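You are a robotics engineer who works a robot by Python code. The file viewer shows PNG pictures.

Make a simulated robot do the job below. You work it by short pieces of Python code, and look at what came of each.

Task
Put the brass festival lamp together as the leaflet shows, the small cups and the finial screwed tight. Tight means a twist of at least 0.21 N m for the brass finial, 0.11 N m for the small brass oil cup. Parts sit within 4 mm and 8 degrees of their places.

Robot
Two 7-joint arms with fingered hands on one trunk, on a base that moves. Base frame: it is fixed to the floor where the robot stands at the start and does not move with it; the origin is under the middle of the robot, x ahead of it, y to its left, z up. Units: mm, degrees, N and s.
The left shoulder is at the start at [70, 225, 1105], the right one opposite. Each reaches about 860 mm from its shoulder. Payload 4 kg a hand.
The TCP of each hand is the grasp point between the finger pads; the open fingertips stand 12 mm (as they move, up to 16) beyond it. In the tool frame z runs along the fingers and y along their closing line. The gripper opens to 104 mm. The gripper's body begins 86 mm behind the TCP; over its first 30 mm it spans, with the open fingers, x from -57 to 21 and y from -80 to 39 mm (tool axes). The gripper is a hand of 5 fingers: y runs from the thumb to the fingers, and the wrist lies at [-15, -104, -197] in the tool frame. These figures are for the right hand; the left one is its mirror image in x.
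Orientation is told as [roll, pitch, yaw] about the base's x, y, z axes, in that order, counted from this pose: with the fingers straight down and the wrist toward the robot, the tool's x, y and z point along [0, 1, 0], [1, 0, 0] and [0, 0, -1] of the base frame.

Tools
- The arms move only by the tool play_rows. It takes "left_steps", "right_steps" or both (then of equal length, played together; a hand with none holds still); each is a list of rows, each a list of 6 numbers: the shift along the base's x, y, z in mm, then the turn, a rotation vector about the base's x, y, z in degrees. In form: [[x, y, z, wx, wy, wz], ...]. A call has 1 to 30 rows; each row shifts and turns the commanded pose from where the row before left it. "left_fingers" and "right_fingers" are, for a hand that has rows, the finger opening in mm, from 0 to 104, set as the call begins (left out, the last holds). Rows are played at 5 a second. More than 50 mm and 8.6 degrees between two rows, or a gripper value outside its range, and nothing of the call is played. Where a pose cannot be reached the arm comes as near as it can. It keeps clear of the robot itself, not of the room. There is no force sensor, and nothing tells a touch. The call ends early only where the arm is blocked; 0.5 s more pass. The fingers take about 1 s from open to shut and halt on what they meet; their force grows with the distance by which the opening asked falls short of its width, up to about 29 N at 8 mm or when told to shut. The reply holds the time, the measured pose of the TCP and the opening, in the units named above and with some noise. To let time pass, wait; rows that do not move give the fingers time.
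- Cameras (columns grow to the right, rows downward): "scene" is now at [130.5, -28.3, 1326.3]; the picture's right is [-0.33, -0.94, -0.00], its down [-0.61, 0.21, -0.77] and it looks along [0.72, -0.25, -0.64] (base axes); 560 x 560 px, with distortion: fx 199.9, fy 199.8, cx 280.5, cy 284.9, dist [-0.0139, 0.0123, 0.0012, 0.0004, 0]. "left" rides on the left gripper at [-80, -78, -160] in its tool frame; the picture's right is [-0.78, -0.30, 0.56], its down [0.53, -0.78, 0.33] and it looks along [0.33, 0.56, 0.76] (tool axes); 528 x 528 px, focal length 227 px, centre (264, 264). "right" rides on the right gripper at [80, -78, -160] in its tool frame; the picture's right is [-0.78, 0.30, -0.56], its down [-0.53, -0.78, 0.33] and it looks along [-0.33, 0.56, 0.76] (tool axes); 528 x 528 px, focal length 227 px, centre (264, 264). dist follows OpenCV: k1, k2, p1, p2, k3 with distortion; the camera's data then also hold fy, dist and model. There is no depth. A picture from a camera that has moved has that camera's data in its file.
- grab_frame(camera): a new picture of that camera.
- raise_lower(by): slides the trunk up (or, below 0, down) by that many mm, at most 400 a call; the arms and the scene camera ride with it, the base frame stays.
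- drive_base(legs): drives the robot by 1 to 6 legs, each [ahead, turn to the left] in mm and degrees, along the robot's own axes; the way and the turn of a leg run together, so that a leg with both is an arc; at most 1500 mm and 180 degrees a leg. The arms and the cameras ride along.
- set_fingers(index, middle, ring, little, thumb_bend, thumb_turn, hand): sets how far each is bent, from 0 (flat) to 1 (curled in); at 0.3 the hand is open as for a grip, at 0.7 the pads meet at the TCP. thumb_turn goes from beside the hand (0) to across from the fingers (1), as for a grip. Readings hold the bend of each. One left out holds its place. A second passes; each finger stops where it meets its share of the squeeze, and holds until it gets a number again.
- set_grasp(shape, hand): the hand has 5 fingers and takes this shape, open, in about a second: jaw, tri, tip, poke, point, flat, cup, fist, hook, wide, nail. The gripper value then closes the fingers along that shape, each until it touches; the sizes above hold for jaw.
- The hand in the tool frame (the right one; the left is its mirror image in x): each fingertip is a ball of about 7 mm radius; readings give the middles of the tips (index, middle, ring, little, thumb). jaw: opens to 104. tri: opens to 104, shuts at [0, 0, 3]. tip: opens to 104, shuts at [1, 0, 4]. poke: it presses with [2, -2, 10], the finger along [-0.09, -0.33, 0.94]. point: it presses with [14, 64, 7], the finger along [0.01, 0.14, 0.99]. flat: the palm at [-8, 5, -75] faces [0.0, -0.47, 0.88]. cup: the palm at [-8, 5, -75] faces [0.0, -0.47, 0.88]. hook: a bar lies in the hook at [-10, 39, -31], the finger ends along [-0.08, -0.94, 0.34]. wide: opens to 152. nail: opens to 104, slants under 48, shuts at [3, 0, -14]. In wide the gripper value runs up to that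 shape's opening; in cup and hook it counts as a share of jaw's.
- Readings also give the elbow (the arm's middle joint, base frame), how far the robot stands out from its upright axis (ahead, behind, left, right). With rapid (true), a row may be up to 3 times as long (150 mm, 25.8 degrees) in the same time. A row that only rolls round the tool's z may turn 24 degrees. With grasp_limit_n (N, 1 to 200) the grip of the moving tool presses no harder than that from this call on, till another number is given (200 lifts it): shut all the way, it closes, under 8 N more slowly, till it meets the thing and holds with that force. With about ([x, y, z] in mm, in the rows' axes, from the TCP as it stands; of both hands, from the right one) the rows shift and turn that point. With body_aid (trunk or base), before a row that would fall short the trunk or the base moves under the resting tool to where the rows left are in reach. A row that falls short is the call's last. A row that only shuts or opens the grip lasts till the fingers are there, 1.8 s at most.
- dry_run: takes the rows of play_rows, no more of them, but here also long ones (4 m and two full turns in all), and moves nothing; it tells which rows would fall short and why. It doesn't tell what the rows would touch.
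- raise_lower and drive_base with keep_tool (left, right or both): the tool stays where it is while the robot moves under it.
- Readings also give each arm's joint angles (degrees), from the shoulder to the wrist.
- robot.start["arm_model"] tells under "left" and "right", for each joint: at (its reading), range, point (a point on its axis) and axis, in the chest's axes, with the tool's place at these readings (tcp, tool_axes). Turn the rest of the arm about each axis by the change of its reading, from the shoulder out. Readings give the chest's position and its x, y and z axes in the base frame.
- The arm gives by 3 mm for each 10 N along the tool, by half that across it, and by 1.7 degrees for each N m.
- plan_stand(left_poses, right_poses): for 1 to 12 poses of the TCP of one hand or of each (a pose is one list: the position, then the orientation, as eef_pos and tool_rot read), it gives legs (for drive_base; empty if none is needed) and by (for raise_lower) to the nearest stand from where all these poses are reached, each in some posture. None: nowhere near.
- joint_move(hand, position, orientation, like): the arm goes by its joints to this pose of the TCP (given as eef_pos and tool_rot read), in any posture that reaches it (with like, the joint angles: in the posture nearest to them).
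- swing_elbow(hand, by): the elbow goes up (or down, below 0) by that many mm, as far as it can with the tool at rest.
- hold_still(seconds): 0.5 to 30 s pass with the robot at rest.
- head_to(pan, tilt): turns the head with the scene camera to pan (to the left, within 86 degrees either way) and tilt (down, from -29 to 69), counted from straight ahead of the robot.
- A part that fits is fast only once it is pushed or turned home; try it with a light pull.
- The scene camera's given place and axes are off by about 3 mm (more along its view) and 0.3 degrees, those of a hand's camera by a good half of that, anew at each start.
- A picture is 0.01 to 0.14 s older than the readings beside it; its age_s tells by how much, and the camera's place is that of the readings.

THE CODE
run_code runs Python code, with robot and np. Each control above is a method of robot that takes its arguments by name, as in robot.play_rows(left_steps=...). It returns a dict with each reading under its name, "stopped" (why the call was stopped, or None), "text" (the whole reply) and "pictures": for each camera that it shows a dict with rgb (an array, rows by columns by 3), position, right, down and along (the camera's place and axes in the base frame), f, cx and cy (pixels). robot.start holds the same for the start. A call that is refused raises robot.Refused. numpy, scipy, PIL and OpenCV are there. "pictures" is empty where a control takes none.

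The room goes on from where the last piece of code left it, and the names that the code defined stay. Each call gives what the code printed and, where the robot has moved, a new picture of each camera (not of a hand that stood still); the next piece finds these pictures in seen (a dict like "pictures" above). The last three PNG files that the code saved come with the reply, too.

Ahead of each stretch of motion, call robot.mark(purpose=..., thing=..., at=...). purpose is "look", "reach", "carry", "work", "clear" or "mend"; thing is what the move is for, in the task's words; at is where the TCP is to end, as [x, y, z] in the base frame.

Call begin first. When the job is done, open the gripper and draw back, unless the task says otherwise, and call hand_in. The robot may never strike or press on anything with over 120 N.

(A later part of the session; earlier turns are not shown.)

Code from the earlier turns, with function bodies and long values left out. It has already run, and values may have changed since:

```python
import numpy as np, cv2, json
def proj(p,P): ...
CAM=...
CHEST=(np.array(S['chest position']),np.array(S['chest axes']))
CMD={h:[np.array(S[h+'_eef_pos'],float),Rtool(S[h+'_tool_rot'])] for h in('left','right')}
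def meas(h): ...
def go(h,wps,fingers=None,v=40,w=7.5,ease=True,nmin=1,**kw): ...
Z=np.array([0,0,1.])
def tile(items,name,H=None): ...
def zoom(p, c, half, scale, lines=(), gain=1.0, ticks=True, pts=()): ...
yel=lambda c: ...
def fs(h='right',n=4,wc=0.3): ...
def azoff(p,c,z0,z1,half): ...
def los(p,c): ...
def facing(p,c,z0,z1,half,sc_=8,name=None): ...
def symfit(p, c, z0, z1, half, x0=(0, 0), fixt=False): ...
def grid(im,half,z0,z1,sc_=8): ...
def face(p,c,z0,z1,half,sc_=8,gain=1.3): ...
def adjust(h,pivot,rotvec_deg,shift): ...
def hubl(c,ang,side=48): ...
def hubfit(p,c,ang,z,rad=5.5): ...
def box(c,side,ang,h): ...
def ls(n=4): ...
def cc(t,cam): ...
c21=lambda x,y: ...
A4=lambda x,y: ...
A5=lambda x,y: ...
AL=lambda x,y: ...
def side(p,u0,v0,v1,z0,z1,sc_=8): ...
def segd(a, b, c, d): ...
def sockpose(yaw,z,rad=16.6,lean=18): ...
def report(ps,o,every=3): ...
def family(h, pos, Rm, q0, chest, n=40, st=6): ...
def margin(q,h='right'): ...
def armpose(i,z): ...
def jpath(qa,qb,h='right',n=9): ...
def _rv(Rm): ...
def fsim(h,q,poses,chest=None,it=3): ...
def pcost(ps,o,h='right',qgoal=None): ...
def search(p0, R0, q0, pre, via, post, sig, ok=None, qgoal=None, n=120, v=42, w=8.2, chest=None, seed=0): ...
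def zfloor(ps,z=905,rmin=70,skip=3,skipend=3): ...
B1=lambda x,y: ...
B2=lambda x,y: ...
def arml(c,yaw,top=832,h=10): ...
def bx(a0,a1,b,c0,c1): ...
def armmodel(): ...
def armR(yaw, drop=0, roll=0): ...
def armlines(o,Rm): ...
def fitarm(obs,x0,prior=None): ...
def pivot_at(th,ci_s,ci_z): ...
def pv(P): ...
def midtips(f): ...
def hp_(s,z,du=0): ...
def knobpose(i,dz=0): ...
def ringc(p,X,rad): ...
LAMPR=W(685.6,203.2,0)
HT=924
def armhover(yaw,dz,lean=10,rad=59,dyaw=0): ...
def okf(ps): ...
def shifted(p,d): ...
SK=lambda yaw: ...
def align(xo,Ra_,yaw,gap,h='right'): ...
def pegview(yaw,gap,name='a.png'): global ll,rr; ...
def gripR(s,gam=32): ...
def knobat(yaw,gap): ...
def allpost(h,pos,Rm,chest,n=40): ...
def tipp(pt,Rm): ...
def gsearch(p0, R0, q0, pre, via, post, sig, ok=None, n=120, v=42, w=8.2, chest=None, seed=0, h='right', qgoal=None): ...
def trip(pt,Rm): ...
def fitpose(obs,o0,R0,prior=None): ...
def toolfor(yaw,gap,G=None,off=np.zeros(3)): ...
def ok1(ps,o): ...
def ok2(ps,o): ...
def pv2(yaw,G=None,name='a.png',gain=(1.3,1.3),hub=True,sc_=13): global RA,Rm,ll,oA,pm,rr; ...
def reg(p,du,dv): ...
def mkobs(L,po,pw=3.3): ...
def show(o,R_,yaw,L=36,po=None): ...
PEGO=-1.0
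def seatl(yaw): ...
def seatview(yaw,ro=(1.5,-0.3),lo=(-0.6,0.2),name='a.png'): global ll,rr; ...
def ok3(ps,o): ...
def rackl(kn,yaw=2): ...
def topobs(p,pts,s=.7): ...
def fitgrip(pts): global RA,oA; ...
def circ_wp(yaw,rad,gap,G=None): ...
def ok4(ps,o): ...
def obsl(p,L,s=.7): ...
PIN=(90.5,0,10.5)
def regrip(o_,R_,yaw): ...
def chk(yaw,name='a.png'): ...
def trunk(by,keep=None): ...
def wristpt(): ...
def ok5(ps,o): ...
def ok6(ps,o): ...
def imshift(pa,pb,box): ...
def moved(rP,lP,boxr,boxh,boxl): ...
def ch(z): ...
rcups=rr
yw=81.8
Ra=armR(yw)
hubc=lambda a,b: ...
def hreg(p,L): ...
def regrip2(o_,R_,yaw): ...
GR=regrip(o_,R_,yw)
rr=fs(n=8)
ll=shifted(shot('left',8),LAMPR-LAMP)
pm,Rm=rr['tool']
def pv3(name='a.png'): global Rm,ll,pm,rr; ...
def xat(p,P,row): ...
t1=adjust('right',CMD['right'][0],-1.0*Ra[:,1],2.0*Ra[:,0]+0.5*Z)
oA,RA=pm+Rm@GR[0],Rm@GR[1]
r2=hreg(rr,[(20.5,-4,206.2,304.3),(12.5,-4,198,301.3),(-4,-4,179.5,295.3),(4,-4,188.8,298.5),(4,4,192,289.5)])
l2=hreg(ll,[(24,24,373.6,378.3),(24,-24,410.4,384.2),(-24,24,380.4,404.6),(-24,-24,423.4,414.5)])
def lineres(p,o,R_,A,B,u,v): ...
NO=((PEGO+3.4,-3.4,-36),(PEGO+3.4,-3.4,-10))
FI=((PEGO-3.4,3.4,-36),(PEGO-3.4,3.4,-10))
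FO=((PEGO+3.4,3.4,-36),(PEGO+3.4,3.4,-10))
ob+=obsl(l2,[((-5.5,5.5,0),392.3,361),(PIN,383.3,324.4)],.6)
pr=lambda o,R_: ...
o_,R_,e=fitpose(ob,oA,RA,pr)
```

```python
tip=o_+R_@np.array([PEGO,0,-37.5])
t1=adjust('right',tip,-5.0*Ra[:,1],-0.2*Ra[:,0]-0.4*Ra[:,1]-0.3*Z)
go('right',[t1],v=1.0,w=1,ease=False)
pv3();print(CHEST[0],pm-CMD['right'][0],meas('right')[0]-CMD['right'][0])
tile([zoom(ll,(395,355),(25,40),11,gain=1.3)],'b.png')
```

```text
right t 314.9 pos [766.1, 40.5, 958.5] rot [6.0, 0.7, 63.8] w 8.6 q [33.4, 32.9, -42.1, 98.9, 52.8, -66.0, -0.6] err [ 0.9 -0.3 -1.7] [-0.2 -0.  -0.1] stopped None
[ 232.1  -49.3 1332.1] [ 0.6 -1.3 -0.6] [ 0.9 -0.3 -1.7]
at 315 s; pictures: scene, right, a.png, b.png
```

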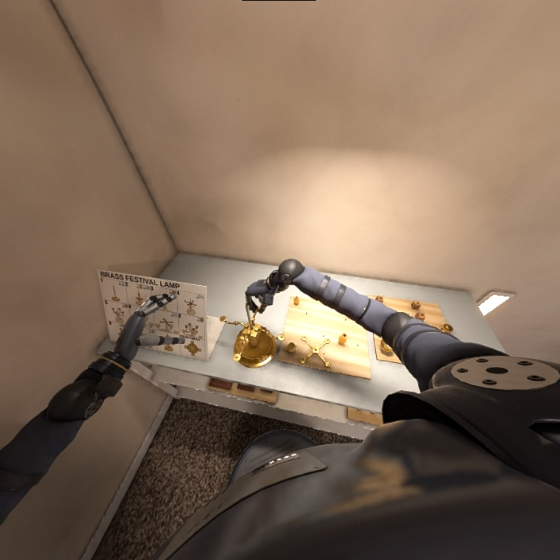

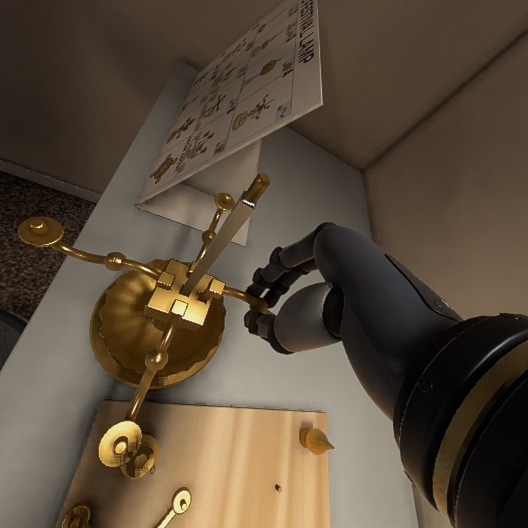

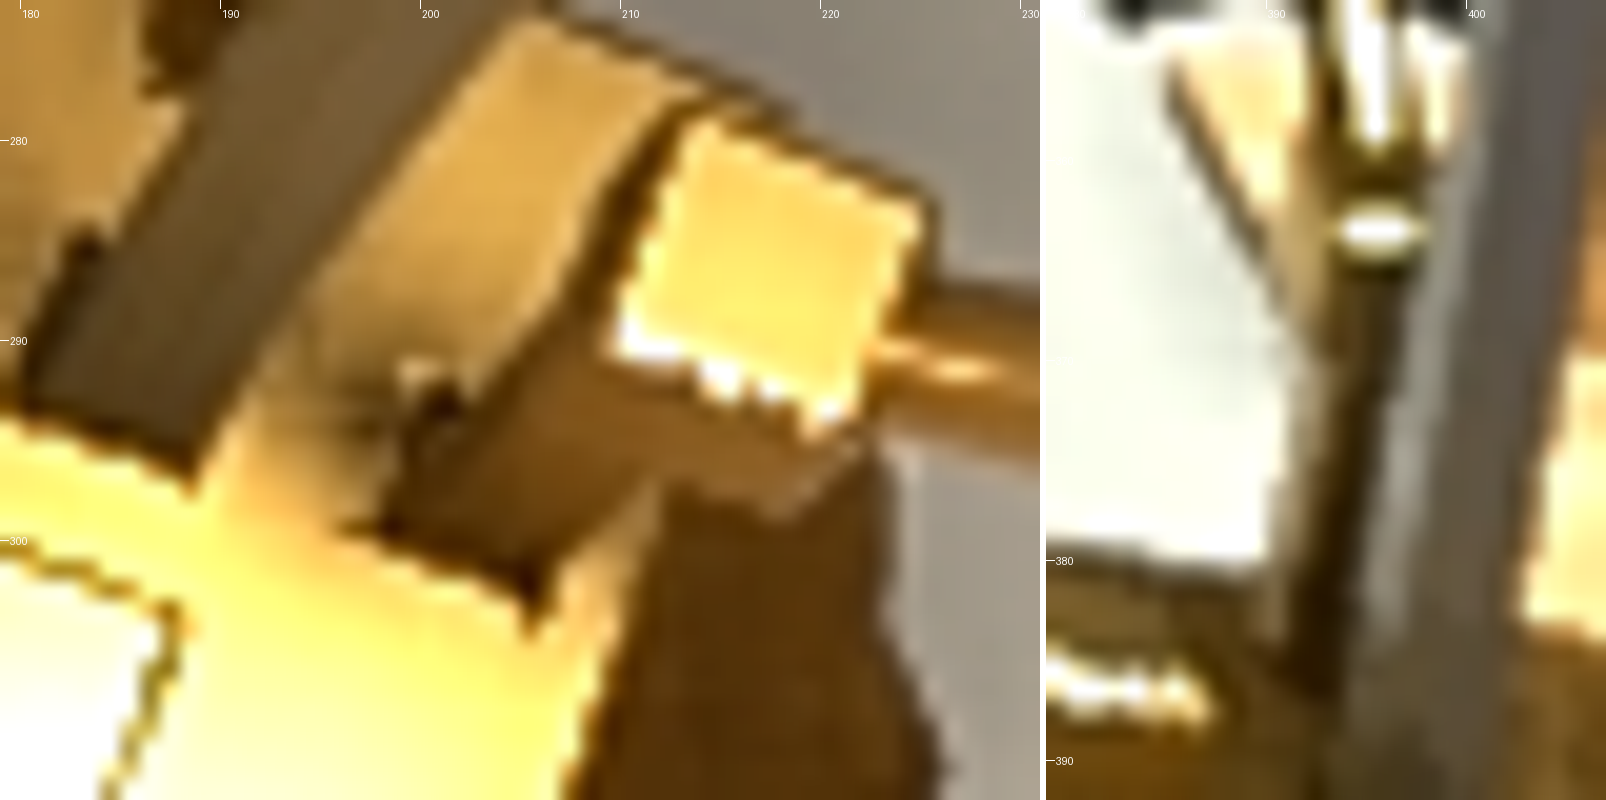

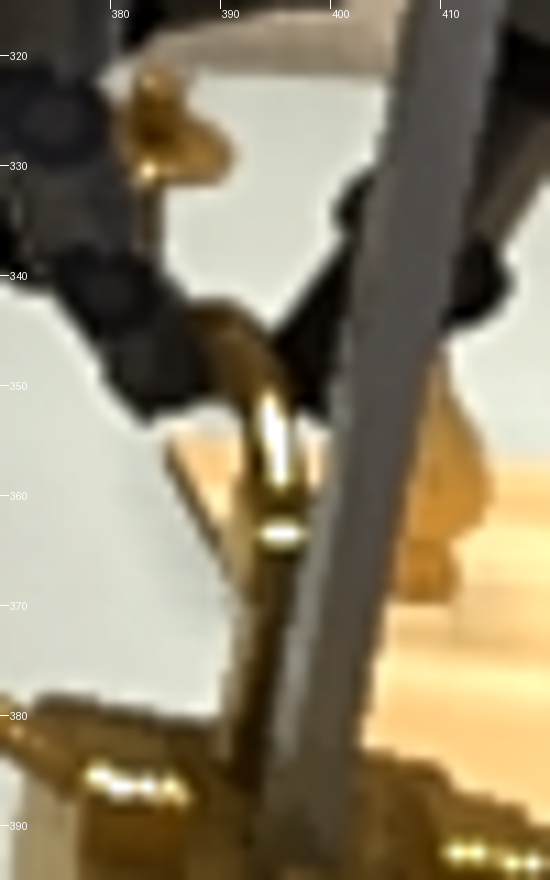

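```python
t1=adjust('right',tip,np.zeros(3),-1.0*Ra[:,0]-0.6*Z)
go('right',[t1],v=0.4,w=1,ease=False)
pv3();print(CHEST[0],pm-CMD['right'][0],meas('right')[0]-CMD['right'][0])
```

```text
right t 315.5 pos [766.3, 40.6, 958.1] rot [6.1, 0.7, 63.8] w 8.6 q [33.5, 32.8, -42.1, 98.8, 52.8, -66.0, -0.7] err [ 2.  -0.5 -1.5] [-0.1  0.1 -0.1] stopped None
[ 232.2  -49.3 1332.1] [ 1.4 -1.5 -0.5] [ 2.  -0.5 -1.5]
at 316 s; pictures: scene, a.png
```

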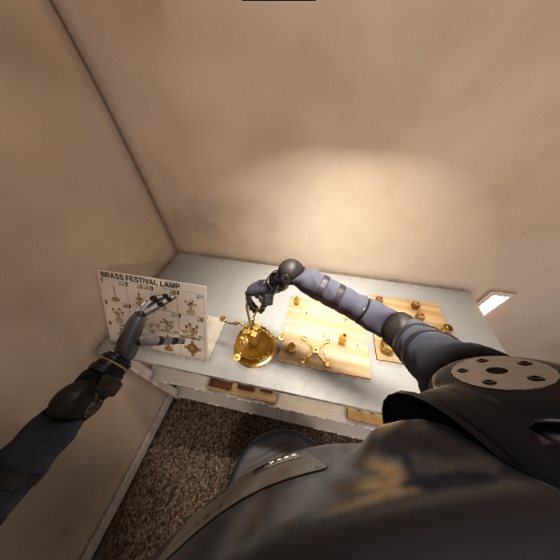

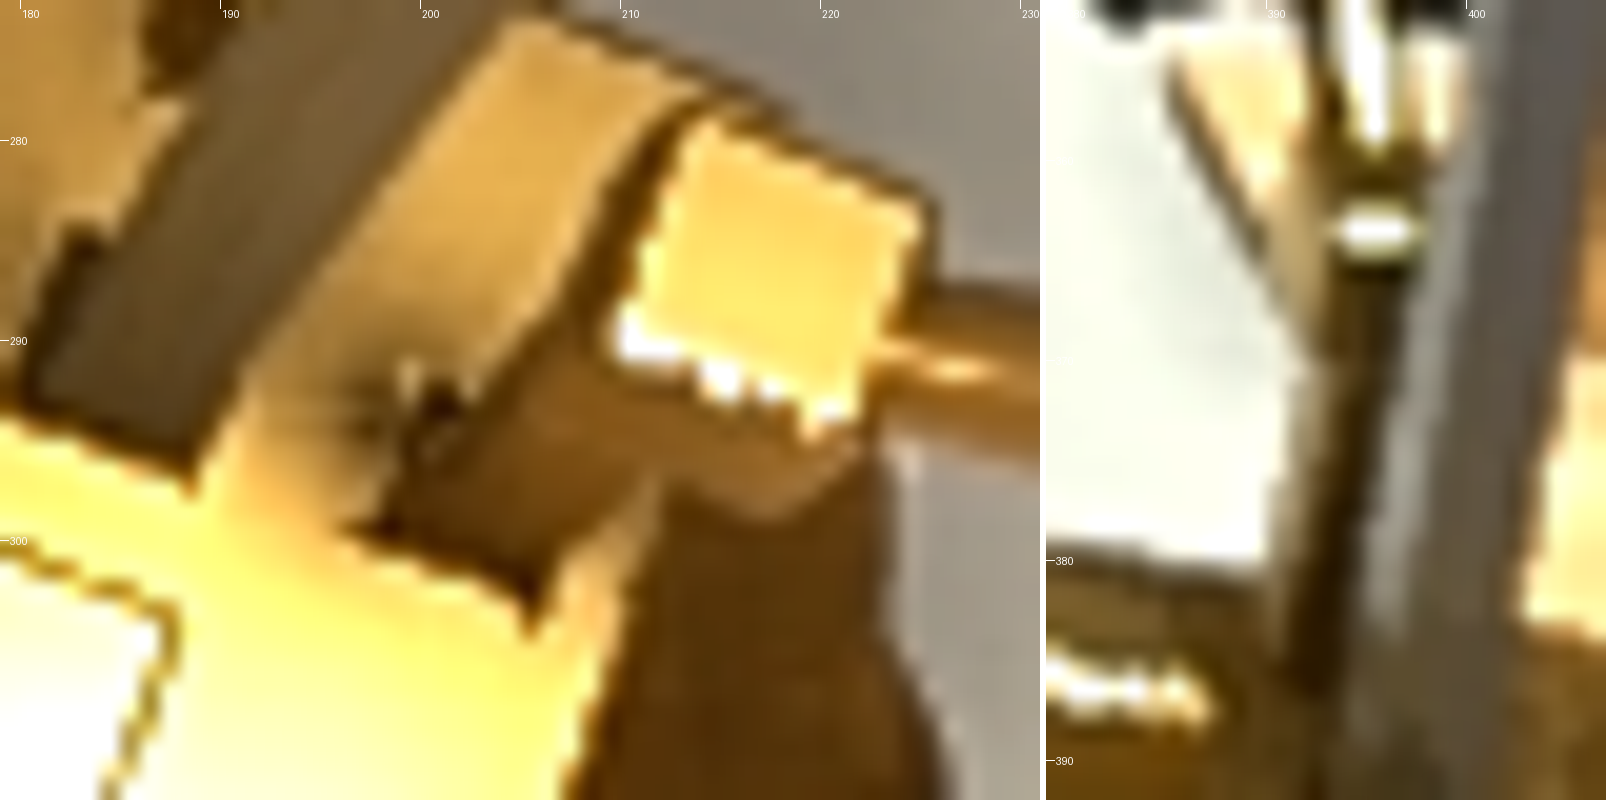

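```python
t1=adjust('right',tip,np.zeros(3),-0.9*Ra[:,0]-0.4*Z)
go('right',[t1],v=0.6,w=1,ease=False)
pv3();print(CHEST[0],pm-CMD['right'][0],meas('right')[0]-CMD['right'][0])
```

```text
right t 316.0 pos [765.6, 38.5, 957.6] rot [6.1, 0.8, 63.8] w 8.6 q [33.4, 32.8, -42.2, 98.9, 52.7, -65.9, -0.6] err [ 2.2 -2.9 -1.6] [-0.2  0.1 -0.1] stopped None
[ 232.1  -49.2 1332.1] [ 1.6 -1.7 -1. ] [ 2.2 -2.9 -1.6]
at 316 s; pictures: scene, a.png
```

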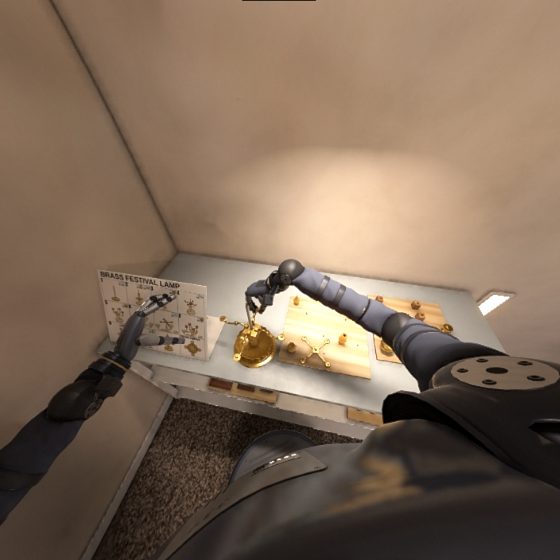

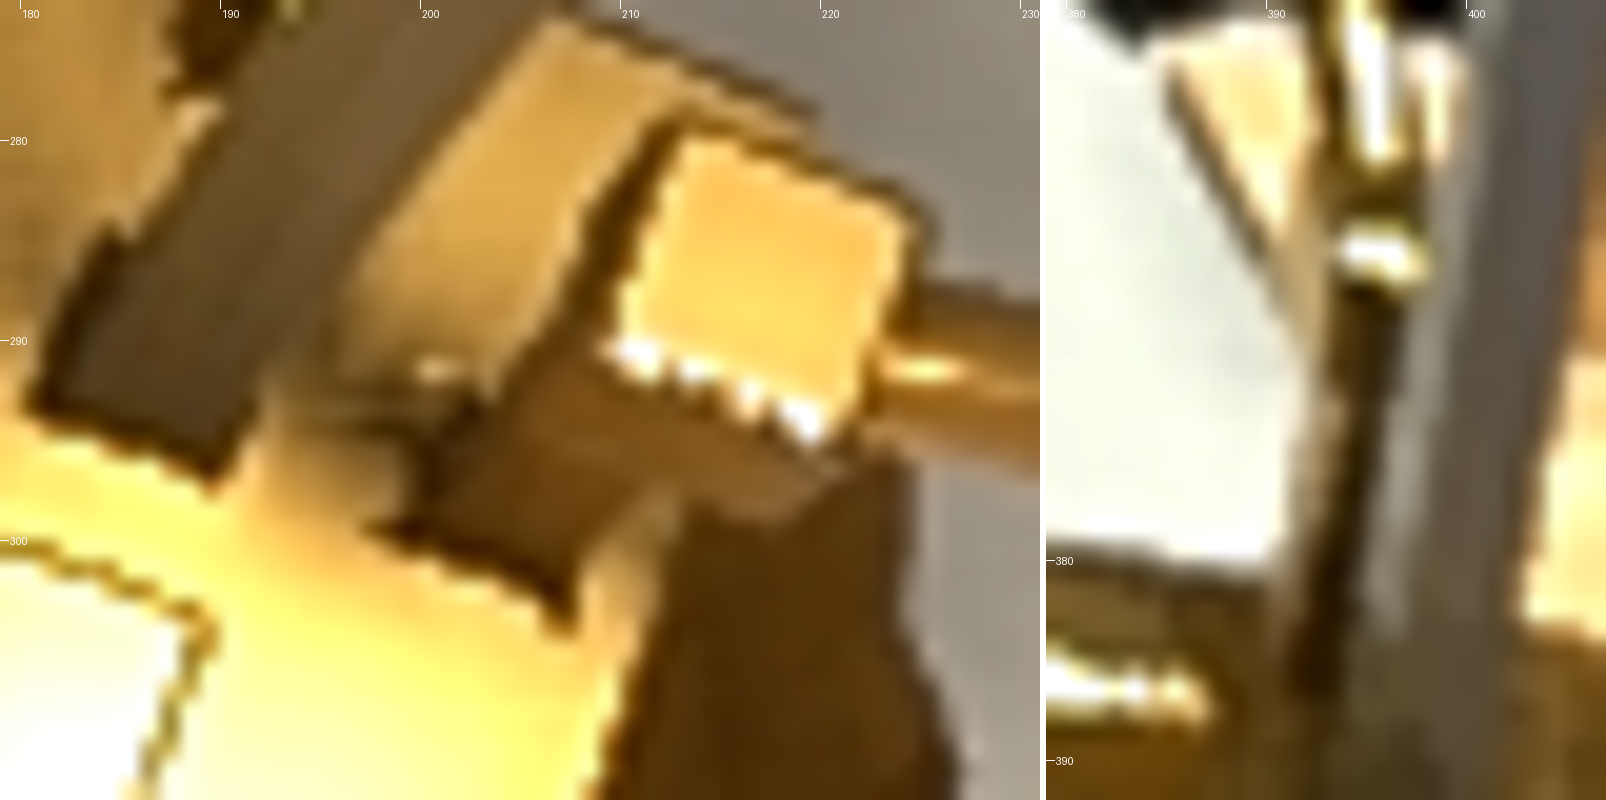

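```python
t1=adjust('right',tip,np.zeros(3),1.0*Ra[:,0]-2.7*Z)
go('right',[t1],v=0.8,w=1,ease=False)
pv3();print(CHEST[0],pm-CMD['right'][0],meas('right')[0]-CMD['right'][0])
```

```text
right t 316.9 pos [765.2, 39.6, 955.4] rot [6.1, 0.8, 63.8] w 6.4 q [33.2, 32.7, -42.3, 98.6, 52.5, -65.6, -0.7] err [ 0.8 -1.5 -1.1] [-0.2  0.1 -0.1] stopped None
[ 232.1  -49.2 1332.1] [ 1.2 -1.1 -0.7] [ 0.8 -1.5 -1.1]
at 317 s; pictures: scene, a.png
```

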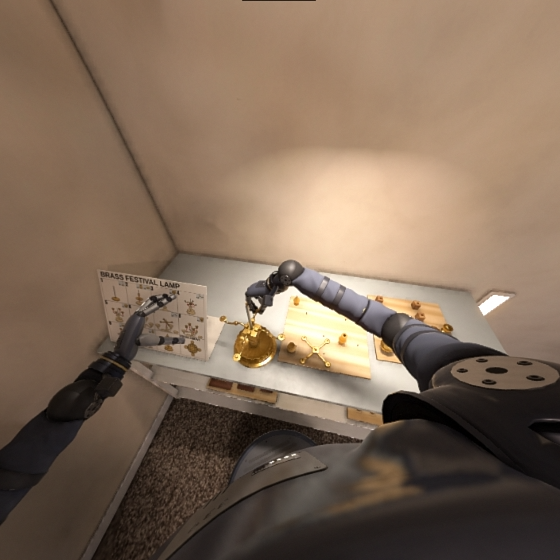

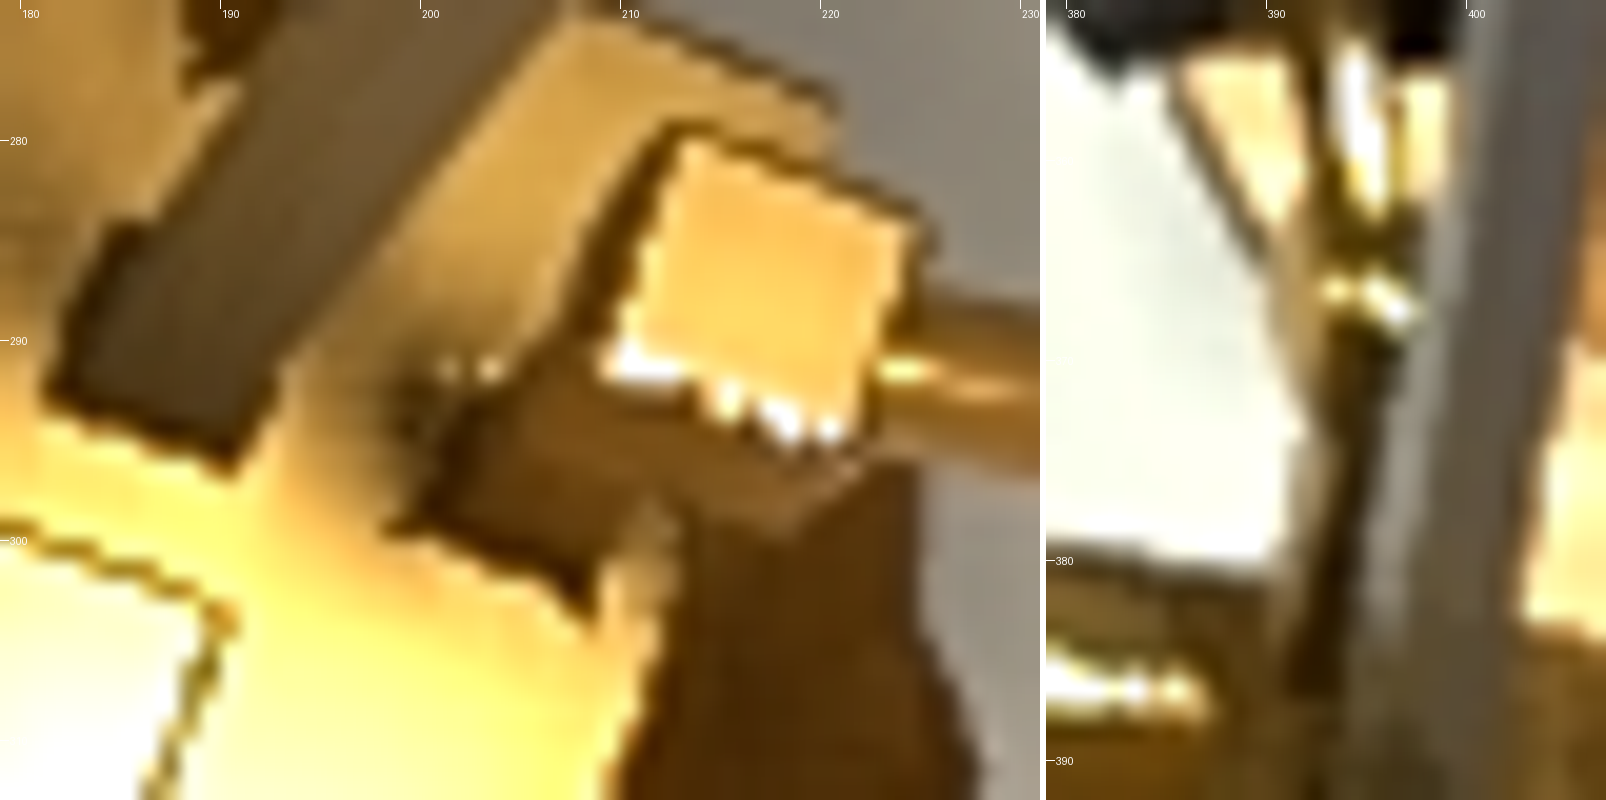

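```python
t1=adjust('right',CMD['right'][0],-0.5*Ra[:,1],0.3*Ra[:,0]-9*Z)
go('right',[t1],v=1.5,w=1,ease=False)
pv3();print(CHEST[0],pm-CMD['right'][0],meas('right')[0]-CMD['right'][0])
```

```text
right t 318.6 pos [766.8, 38.8, 944.4] rot [5.8, 0.6, 63.8] w 6.4 q [32.3, 32.6, -42.6, 97.8, 51.8, -64.1, -1.4] err [ 2.1 -2.2 -3.1] [ 0.   0.2 -0.1] stopped None
[ 232.1  -49.2 1332.1] [ 1.3 -1.3 -1.6] [ 2.1 -2.2 -3.1]
at 319 s; pictures: scene, right, a.png
```

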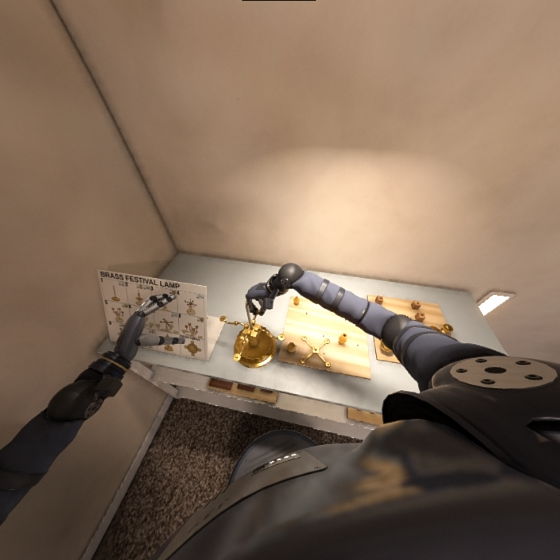

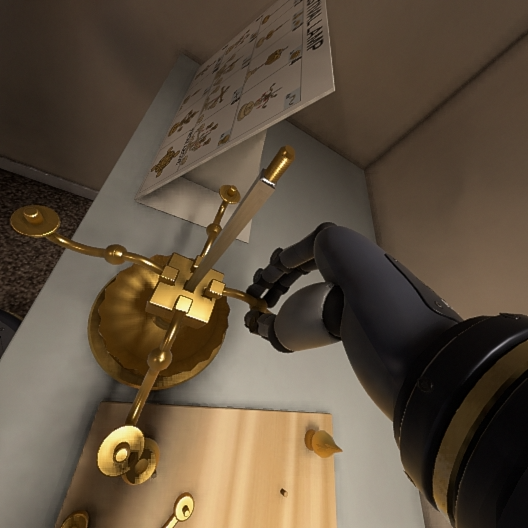

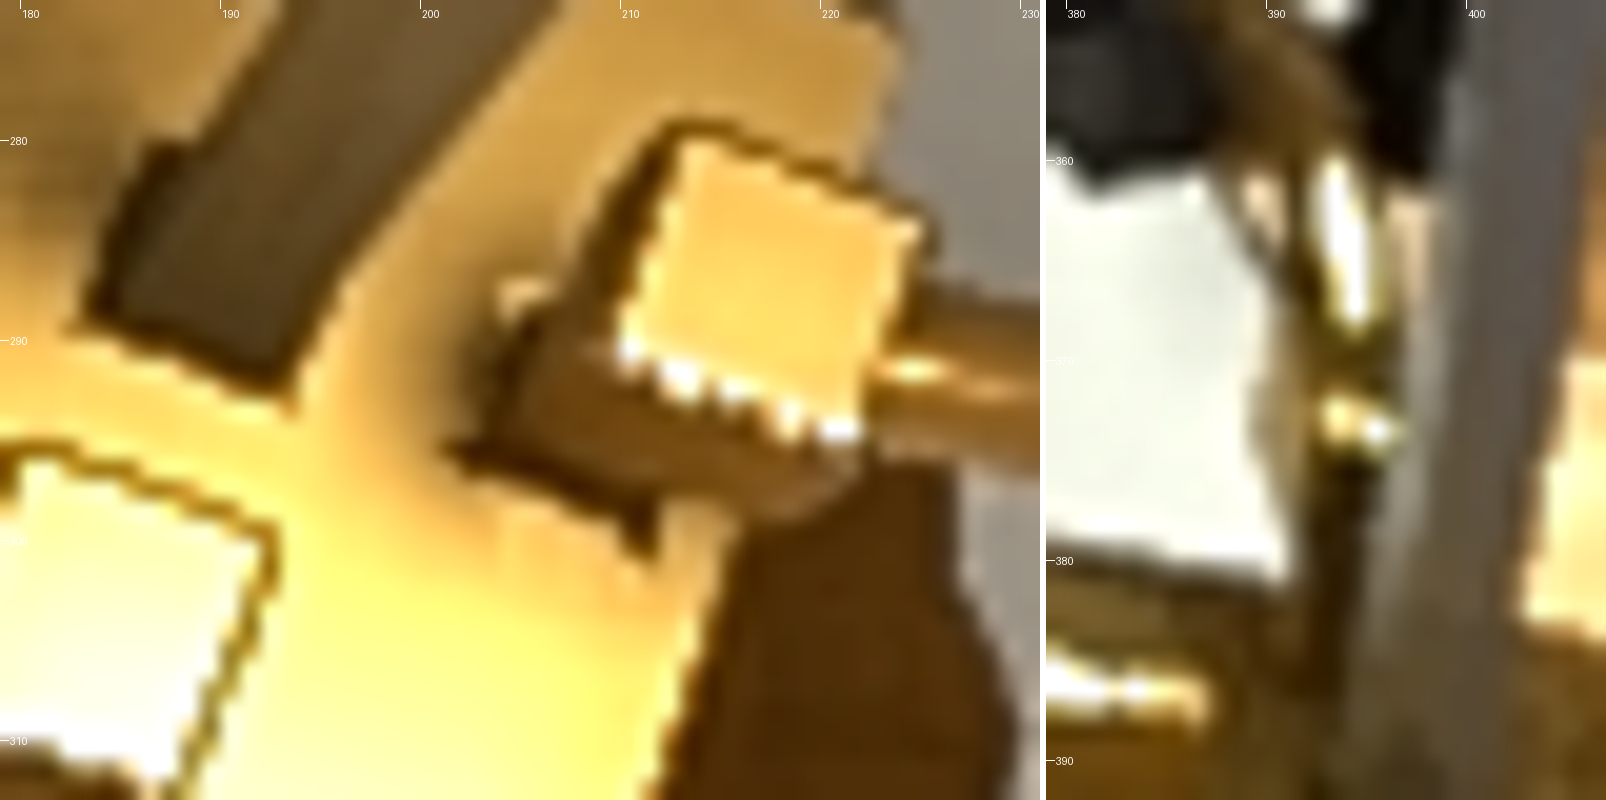

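```python
cam=pm+Rm@CAM['right']['p'];print('cam-rod tip',cam-(LAMPR+1075.5*Z))
t1=adjust('right',CMD['right'][0],-1.2*Ra[:,1],-12.5*Z)
go('right',[t1],v=1.6,w=1,ease=False)
pv3();print(CHEST[0],pm-CMD['right'][0],meas('right')[0]-CMD['right'][0])
tile([zoom(ll,LAMPR+HT*Z,(40,30),14,gain=1.5),zoom(rr,LAMPR+HT*Z,(45,45),9,gain=1.3)],'b.png')
```

```text
cam-rod tip [-37.5 -59.6  38.3]
right t 320.7 pos [766.1, 39.0, 932.5] rot [4.4, 0.4, 63.8] w 6.4 q [31.5, 32.2, -43.4, 97.2, 49.7, -62.6, -1.7] err [ 1.4 -2.  -2.5] [-0.   0.  -0.1] stopped None
[ 232.   -49.2 1332.1] [ 0.7 -1.6 -1.6] [ 1.4 -2.  -2.5]
at 321 s; pictures: scene, right, a.png, b.png
```

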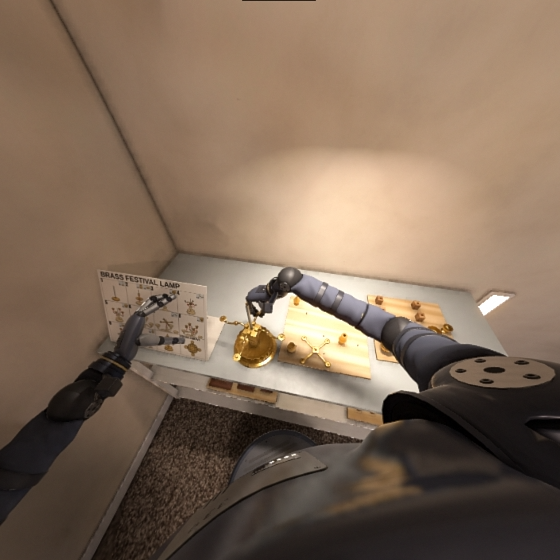

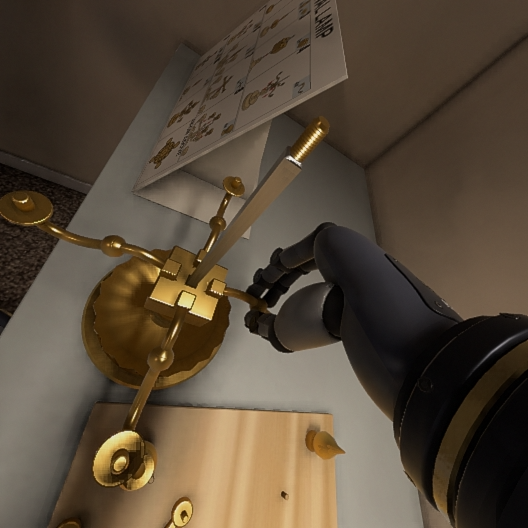

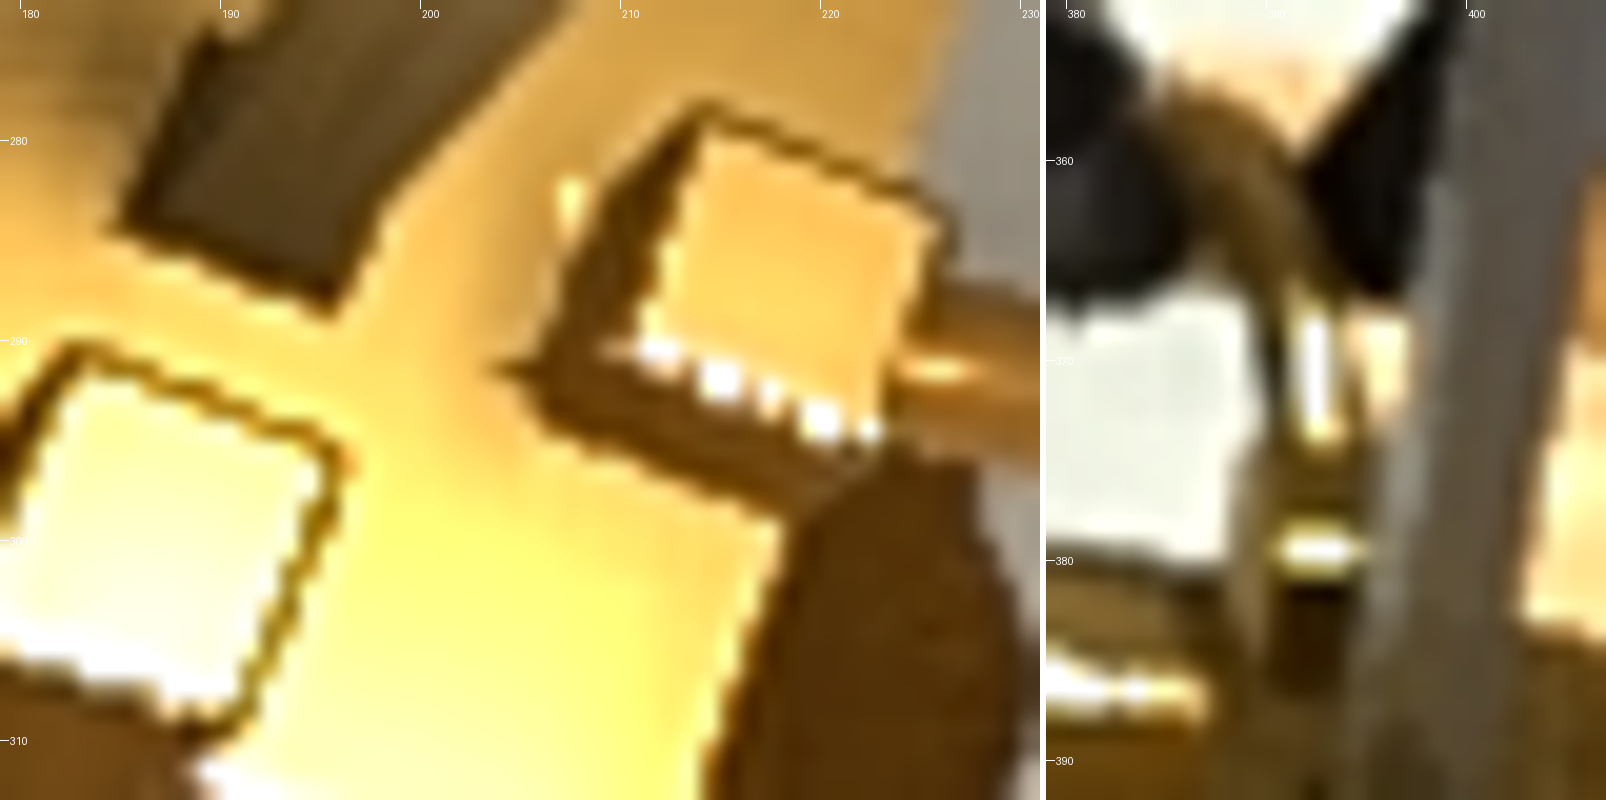

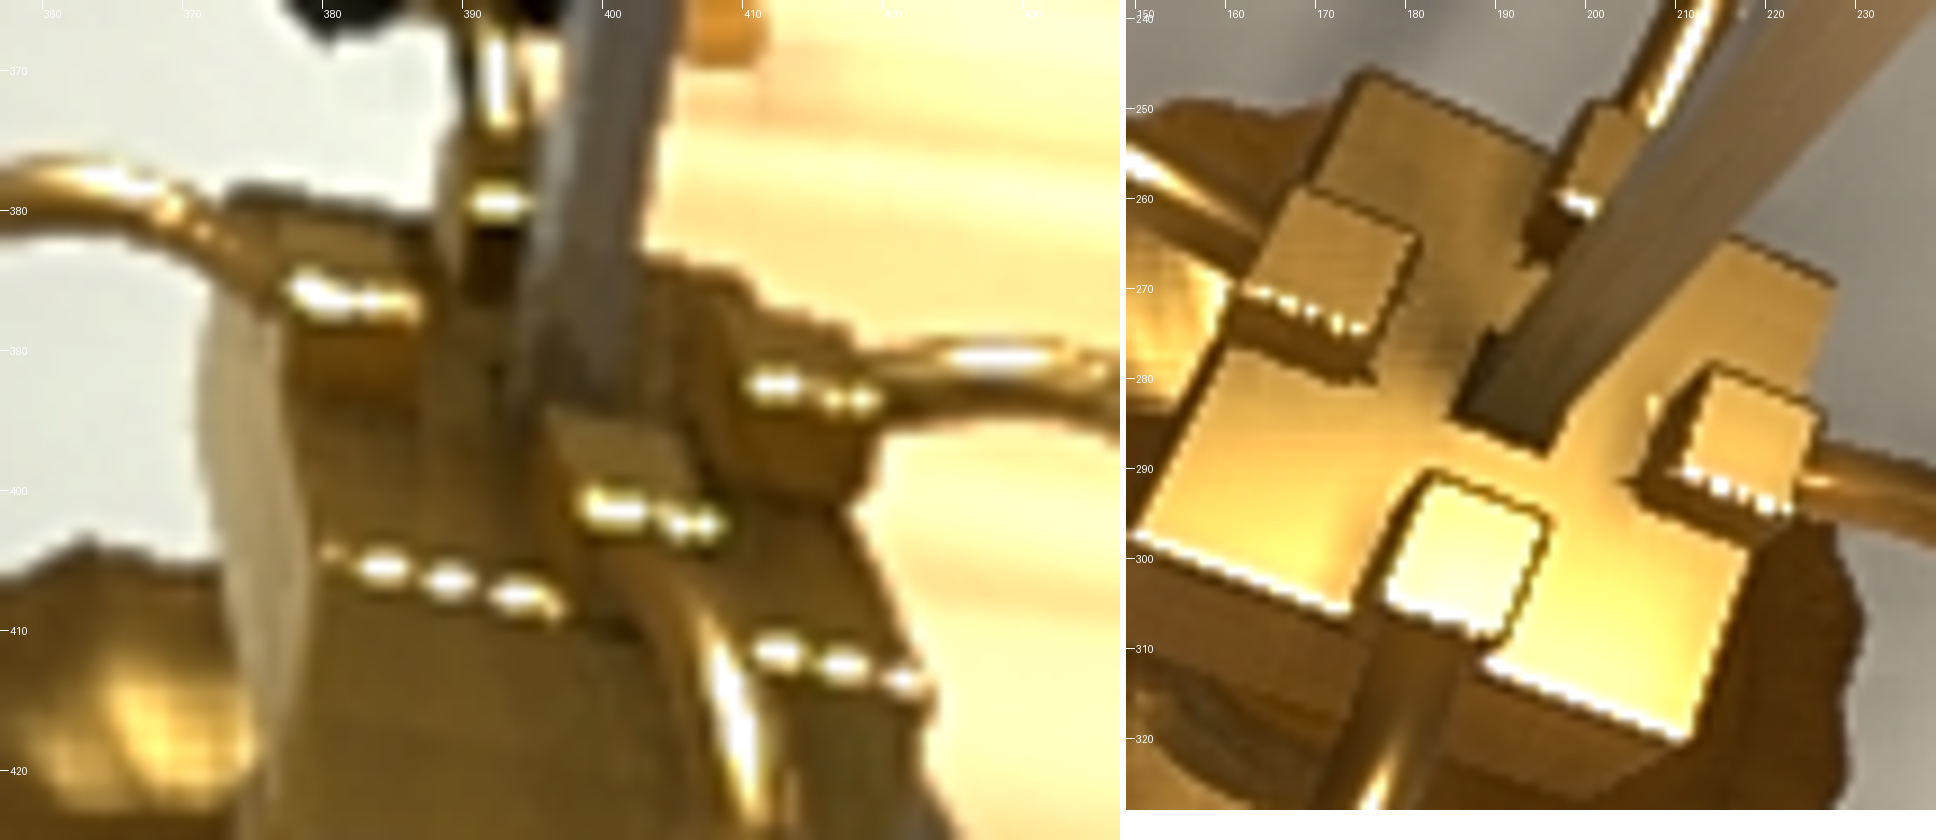

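```python
l2=hreg(ll,[(24,24,373.5,378.3),(24,-24,410.3,384.2),(-24,24,380.3,404.5),(-24,-24,423.3,414.4)])
for nm,(a,b),(u,v) in (('front',(-17.5-5.5,0),(403.6,401.8)),('left',(-5.5,17.5),(382.3,386.3)),('right',(-5.5,-17.5),(415,393)),('far',(12,0),(392.5,379.5))):
    P=hubc(a,b)+10*Z;c=proj(l2,P);d=proj(l2,P+Ra[:,1])-c;dz=proj(l2,P+Z)-c
    x=np.linalg.solve(np.c_[d,dz],np.array([u,v])-c);print(nm,c,'b,z',x)
```

```text
hub res [[0.2, 0.7], [-0.4, -0.6], [0.5, -0.2], [-0.2, 0.0]] [-1.2 -1.2]
front [402.2 402.2] b,z [-1.3  1. ]
left [383.5 388.2] b,z [1.8 2.6]
right [413.7 394.3] b,z [-1.1  2.4]
far [394.9 381.4] b,z [3.2 2.3]
at 321 s; pictures: none, as the robot has not moved
```

```python
tile([zoom(rcups,(135,410),(135,118),6,gain=1.2)],'a.png')
tile([zoom(ll,(160,440),(110,88),7,gain=1.6)],'b.png')
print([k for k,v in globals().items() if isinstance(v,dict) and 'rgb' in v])
```

```text
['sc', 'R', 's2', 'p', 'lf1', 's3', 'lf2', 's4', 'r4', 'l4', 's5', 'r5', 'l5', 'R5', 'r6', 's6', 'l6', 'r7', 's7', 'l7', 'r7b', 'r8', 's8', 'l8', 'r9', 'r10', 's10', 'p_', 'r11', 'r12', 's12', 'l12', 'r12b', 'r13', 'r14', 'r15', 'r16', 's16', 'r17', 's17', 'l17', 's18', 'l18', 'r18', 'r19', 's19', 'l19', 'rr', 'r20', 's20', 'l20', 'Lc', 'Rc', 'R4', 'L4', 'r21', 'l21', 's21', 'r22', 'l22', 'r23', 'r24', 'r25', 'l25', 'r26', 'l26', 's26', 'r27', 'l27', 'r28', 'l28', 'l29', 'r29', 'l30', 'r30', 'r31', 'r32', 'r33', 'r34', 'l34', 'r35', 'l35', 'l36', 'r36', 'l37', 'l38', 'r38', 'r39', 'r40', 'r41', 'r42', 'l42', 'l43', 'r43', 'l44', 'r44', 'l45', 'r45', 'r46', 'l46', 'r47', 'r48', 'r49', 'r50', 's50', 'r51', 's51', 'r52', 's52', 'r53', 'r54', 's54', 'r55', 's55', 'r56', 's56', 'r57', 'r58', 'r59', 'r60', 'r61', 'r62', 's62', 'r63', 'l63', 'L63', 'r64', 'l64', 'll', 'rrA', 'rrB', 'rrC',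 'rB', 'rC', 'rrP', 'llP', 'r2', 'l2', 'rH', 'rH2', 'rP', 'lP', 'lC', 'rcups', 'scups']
at 321 s; pictures: a.png, b.png
```

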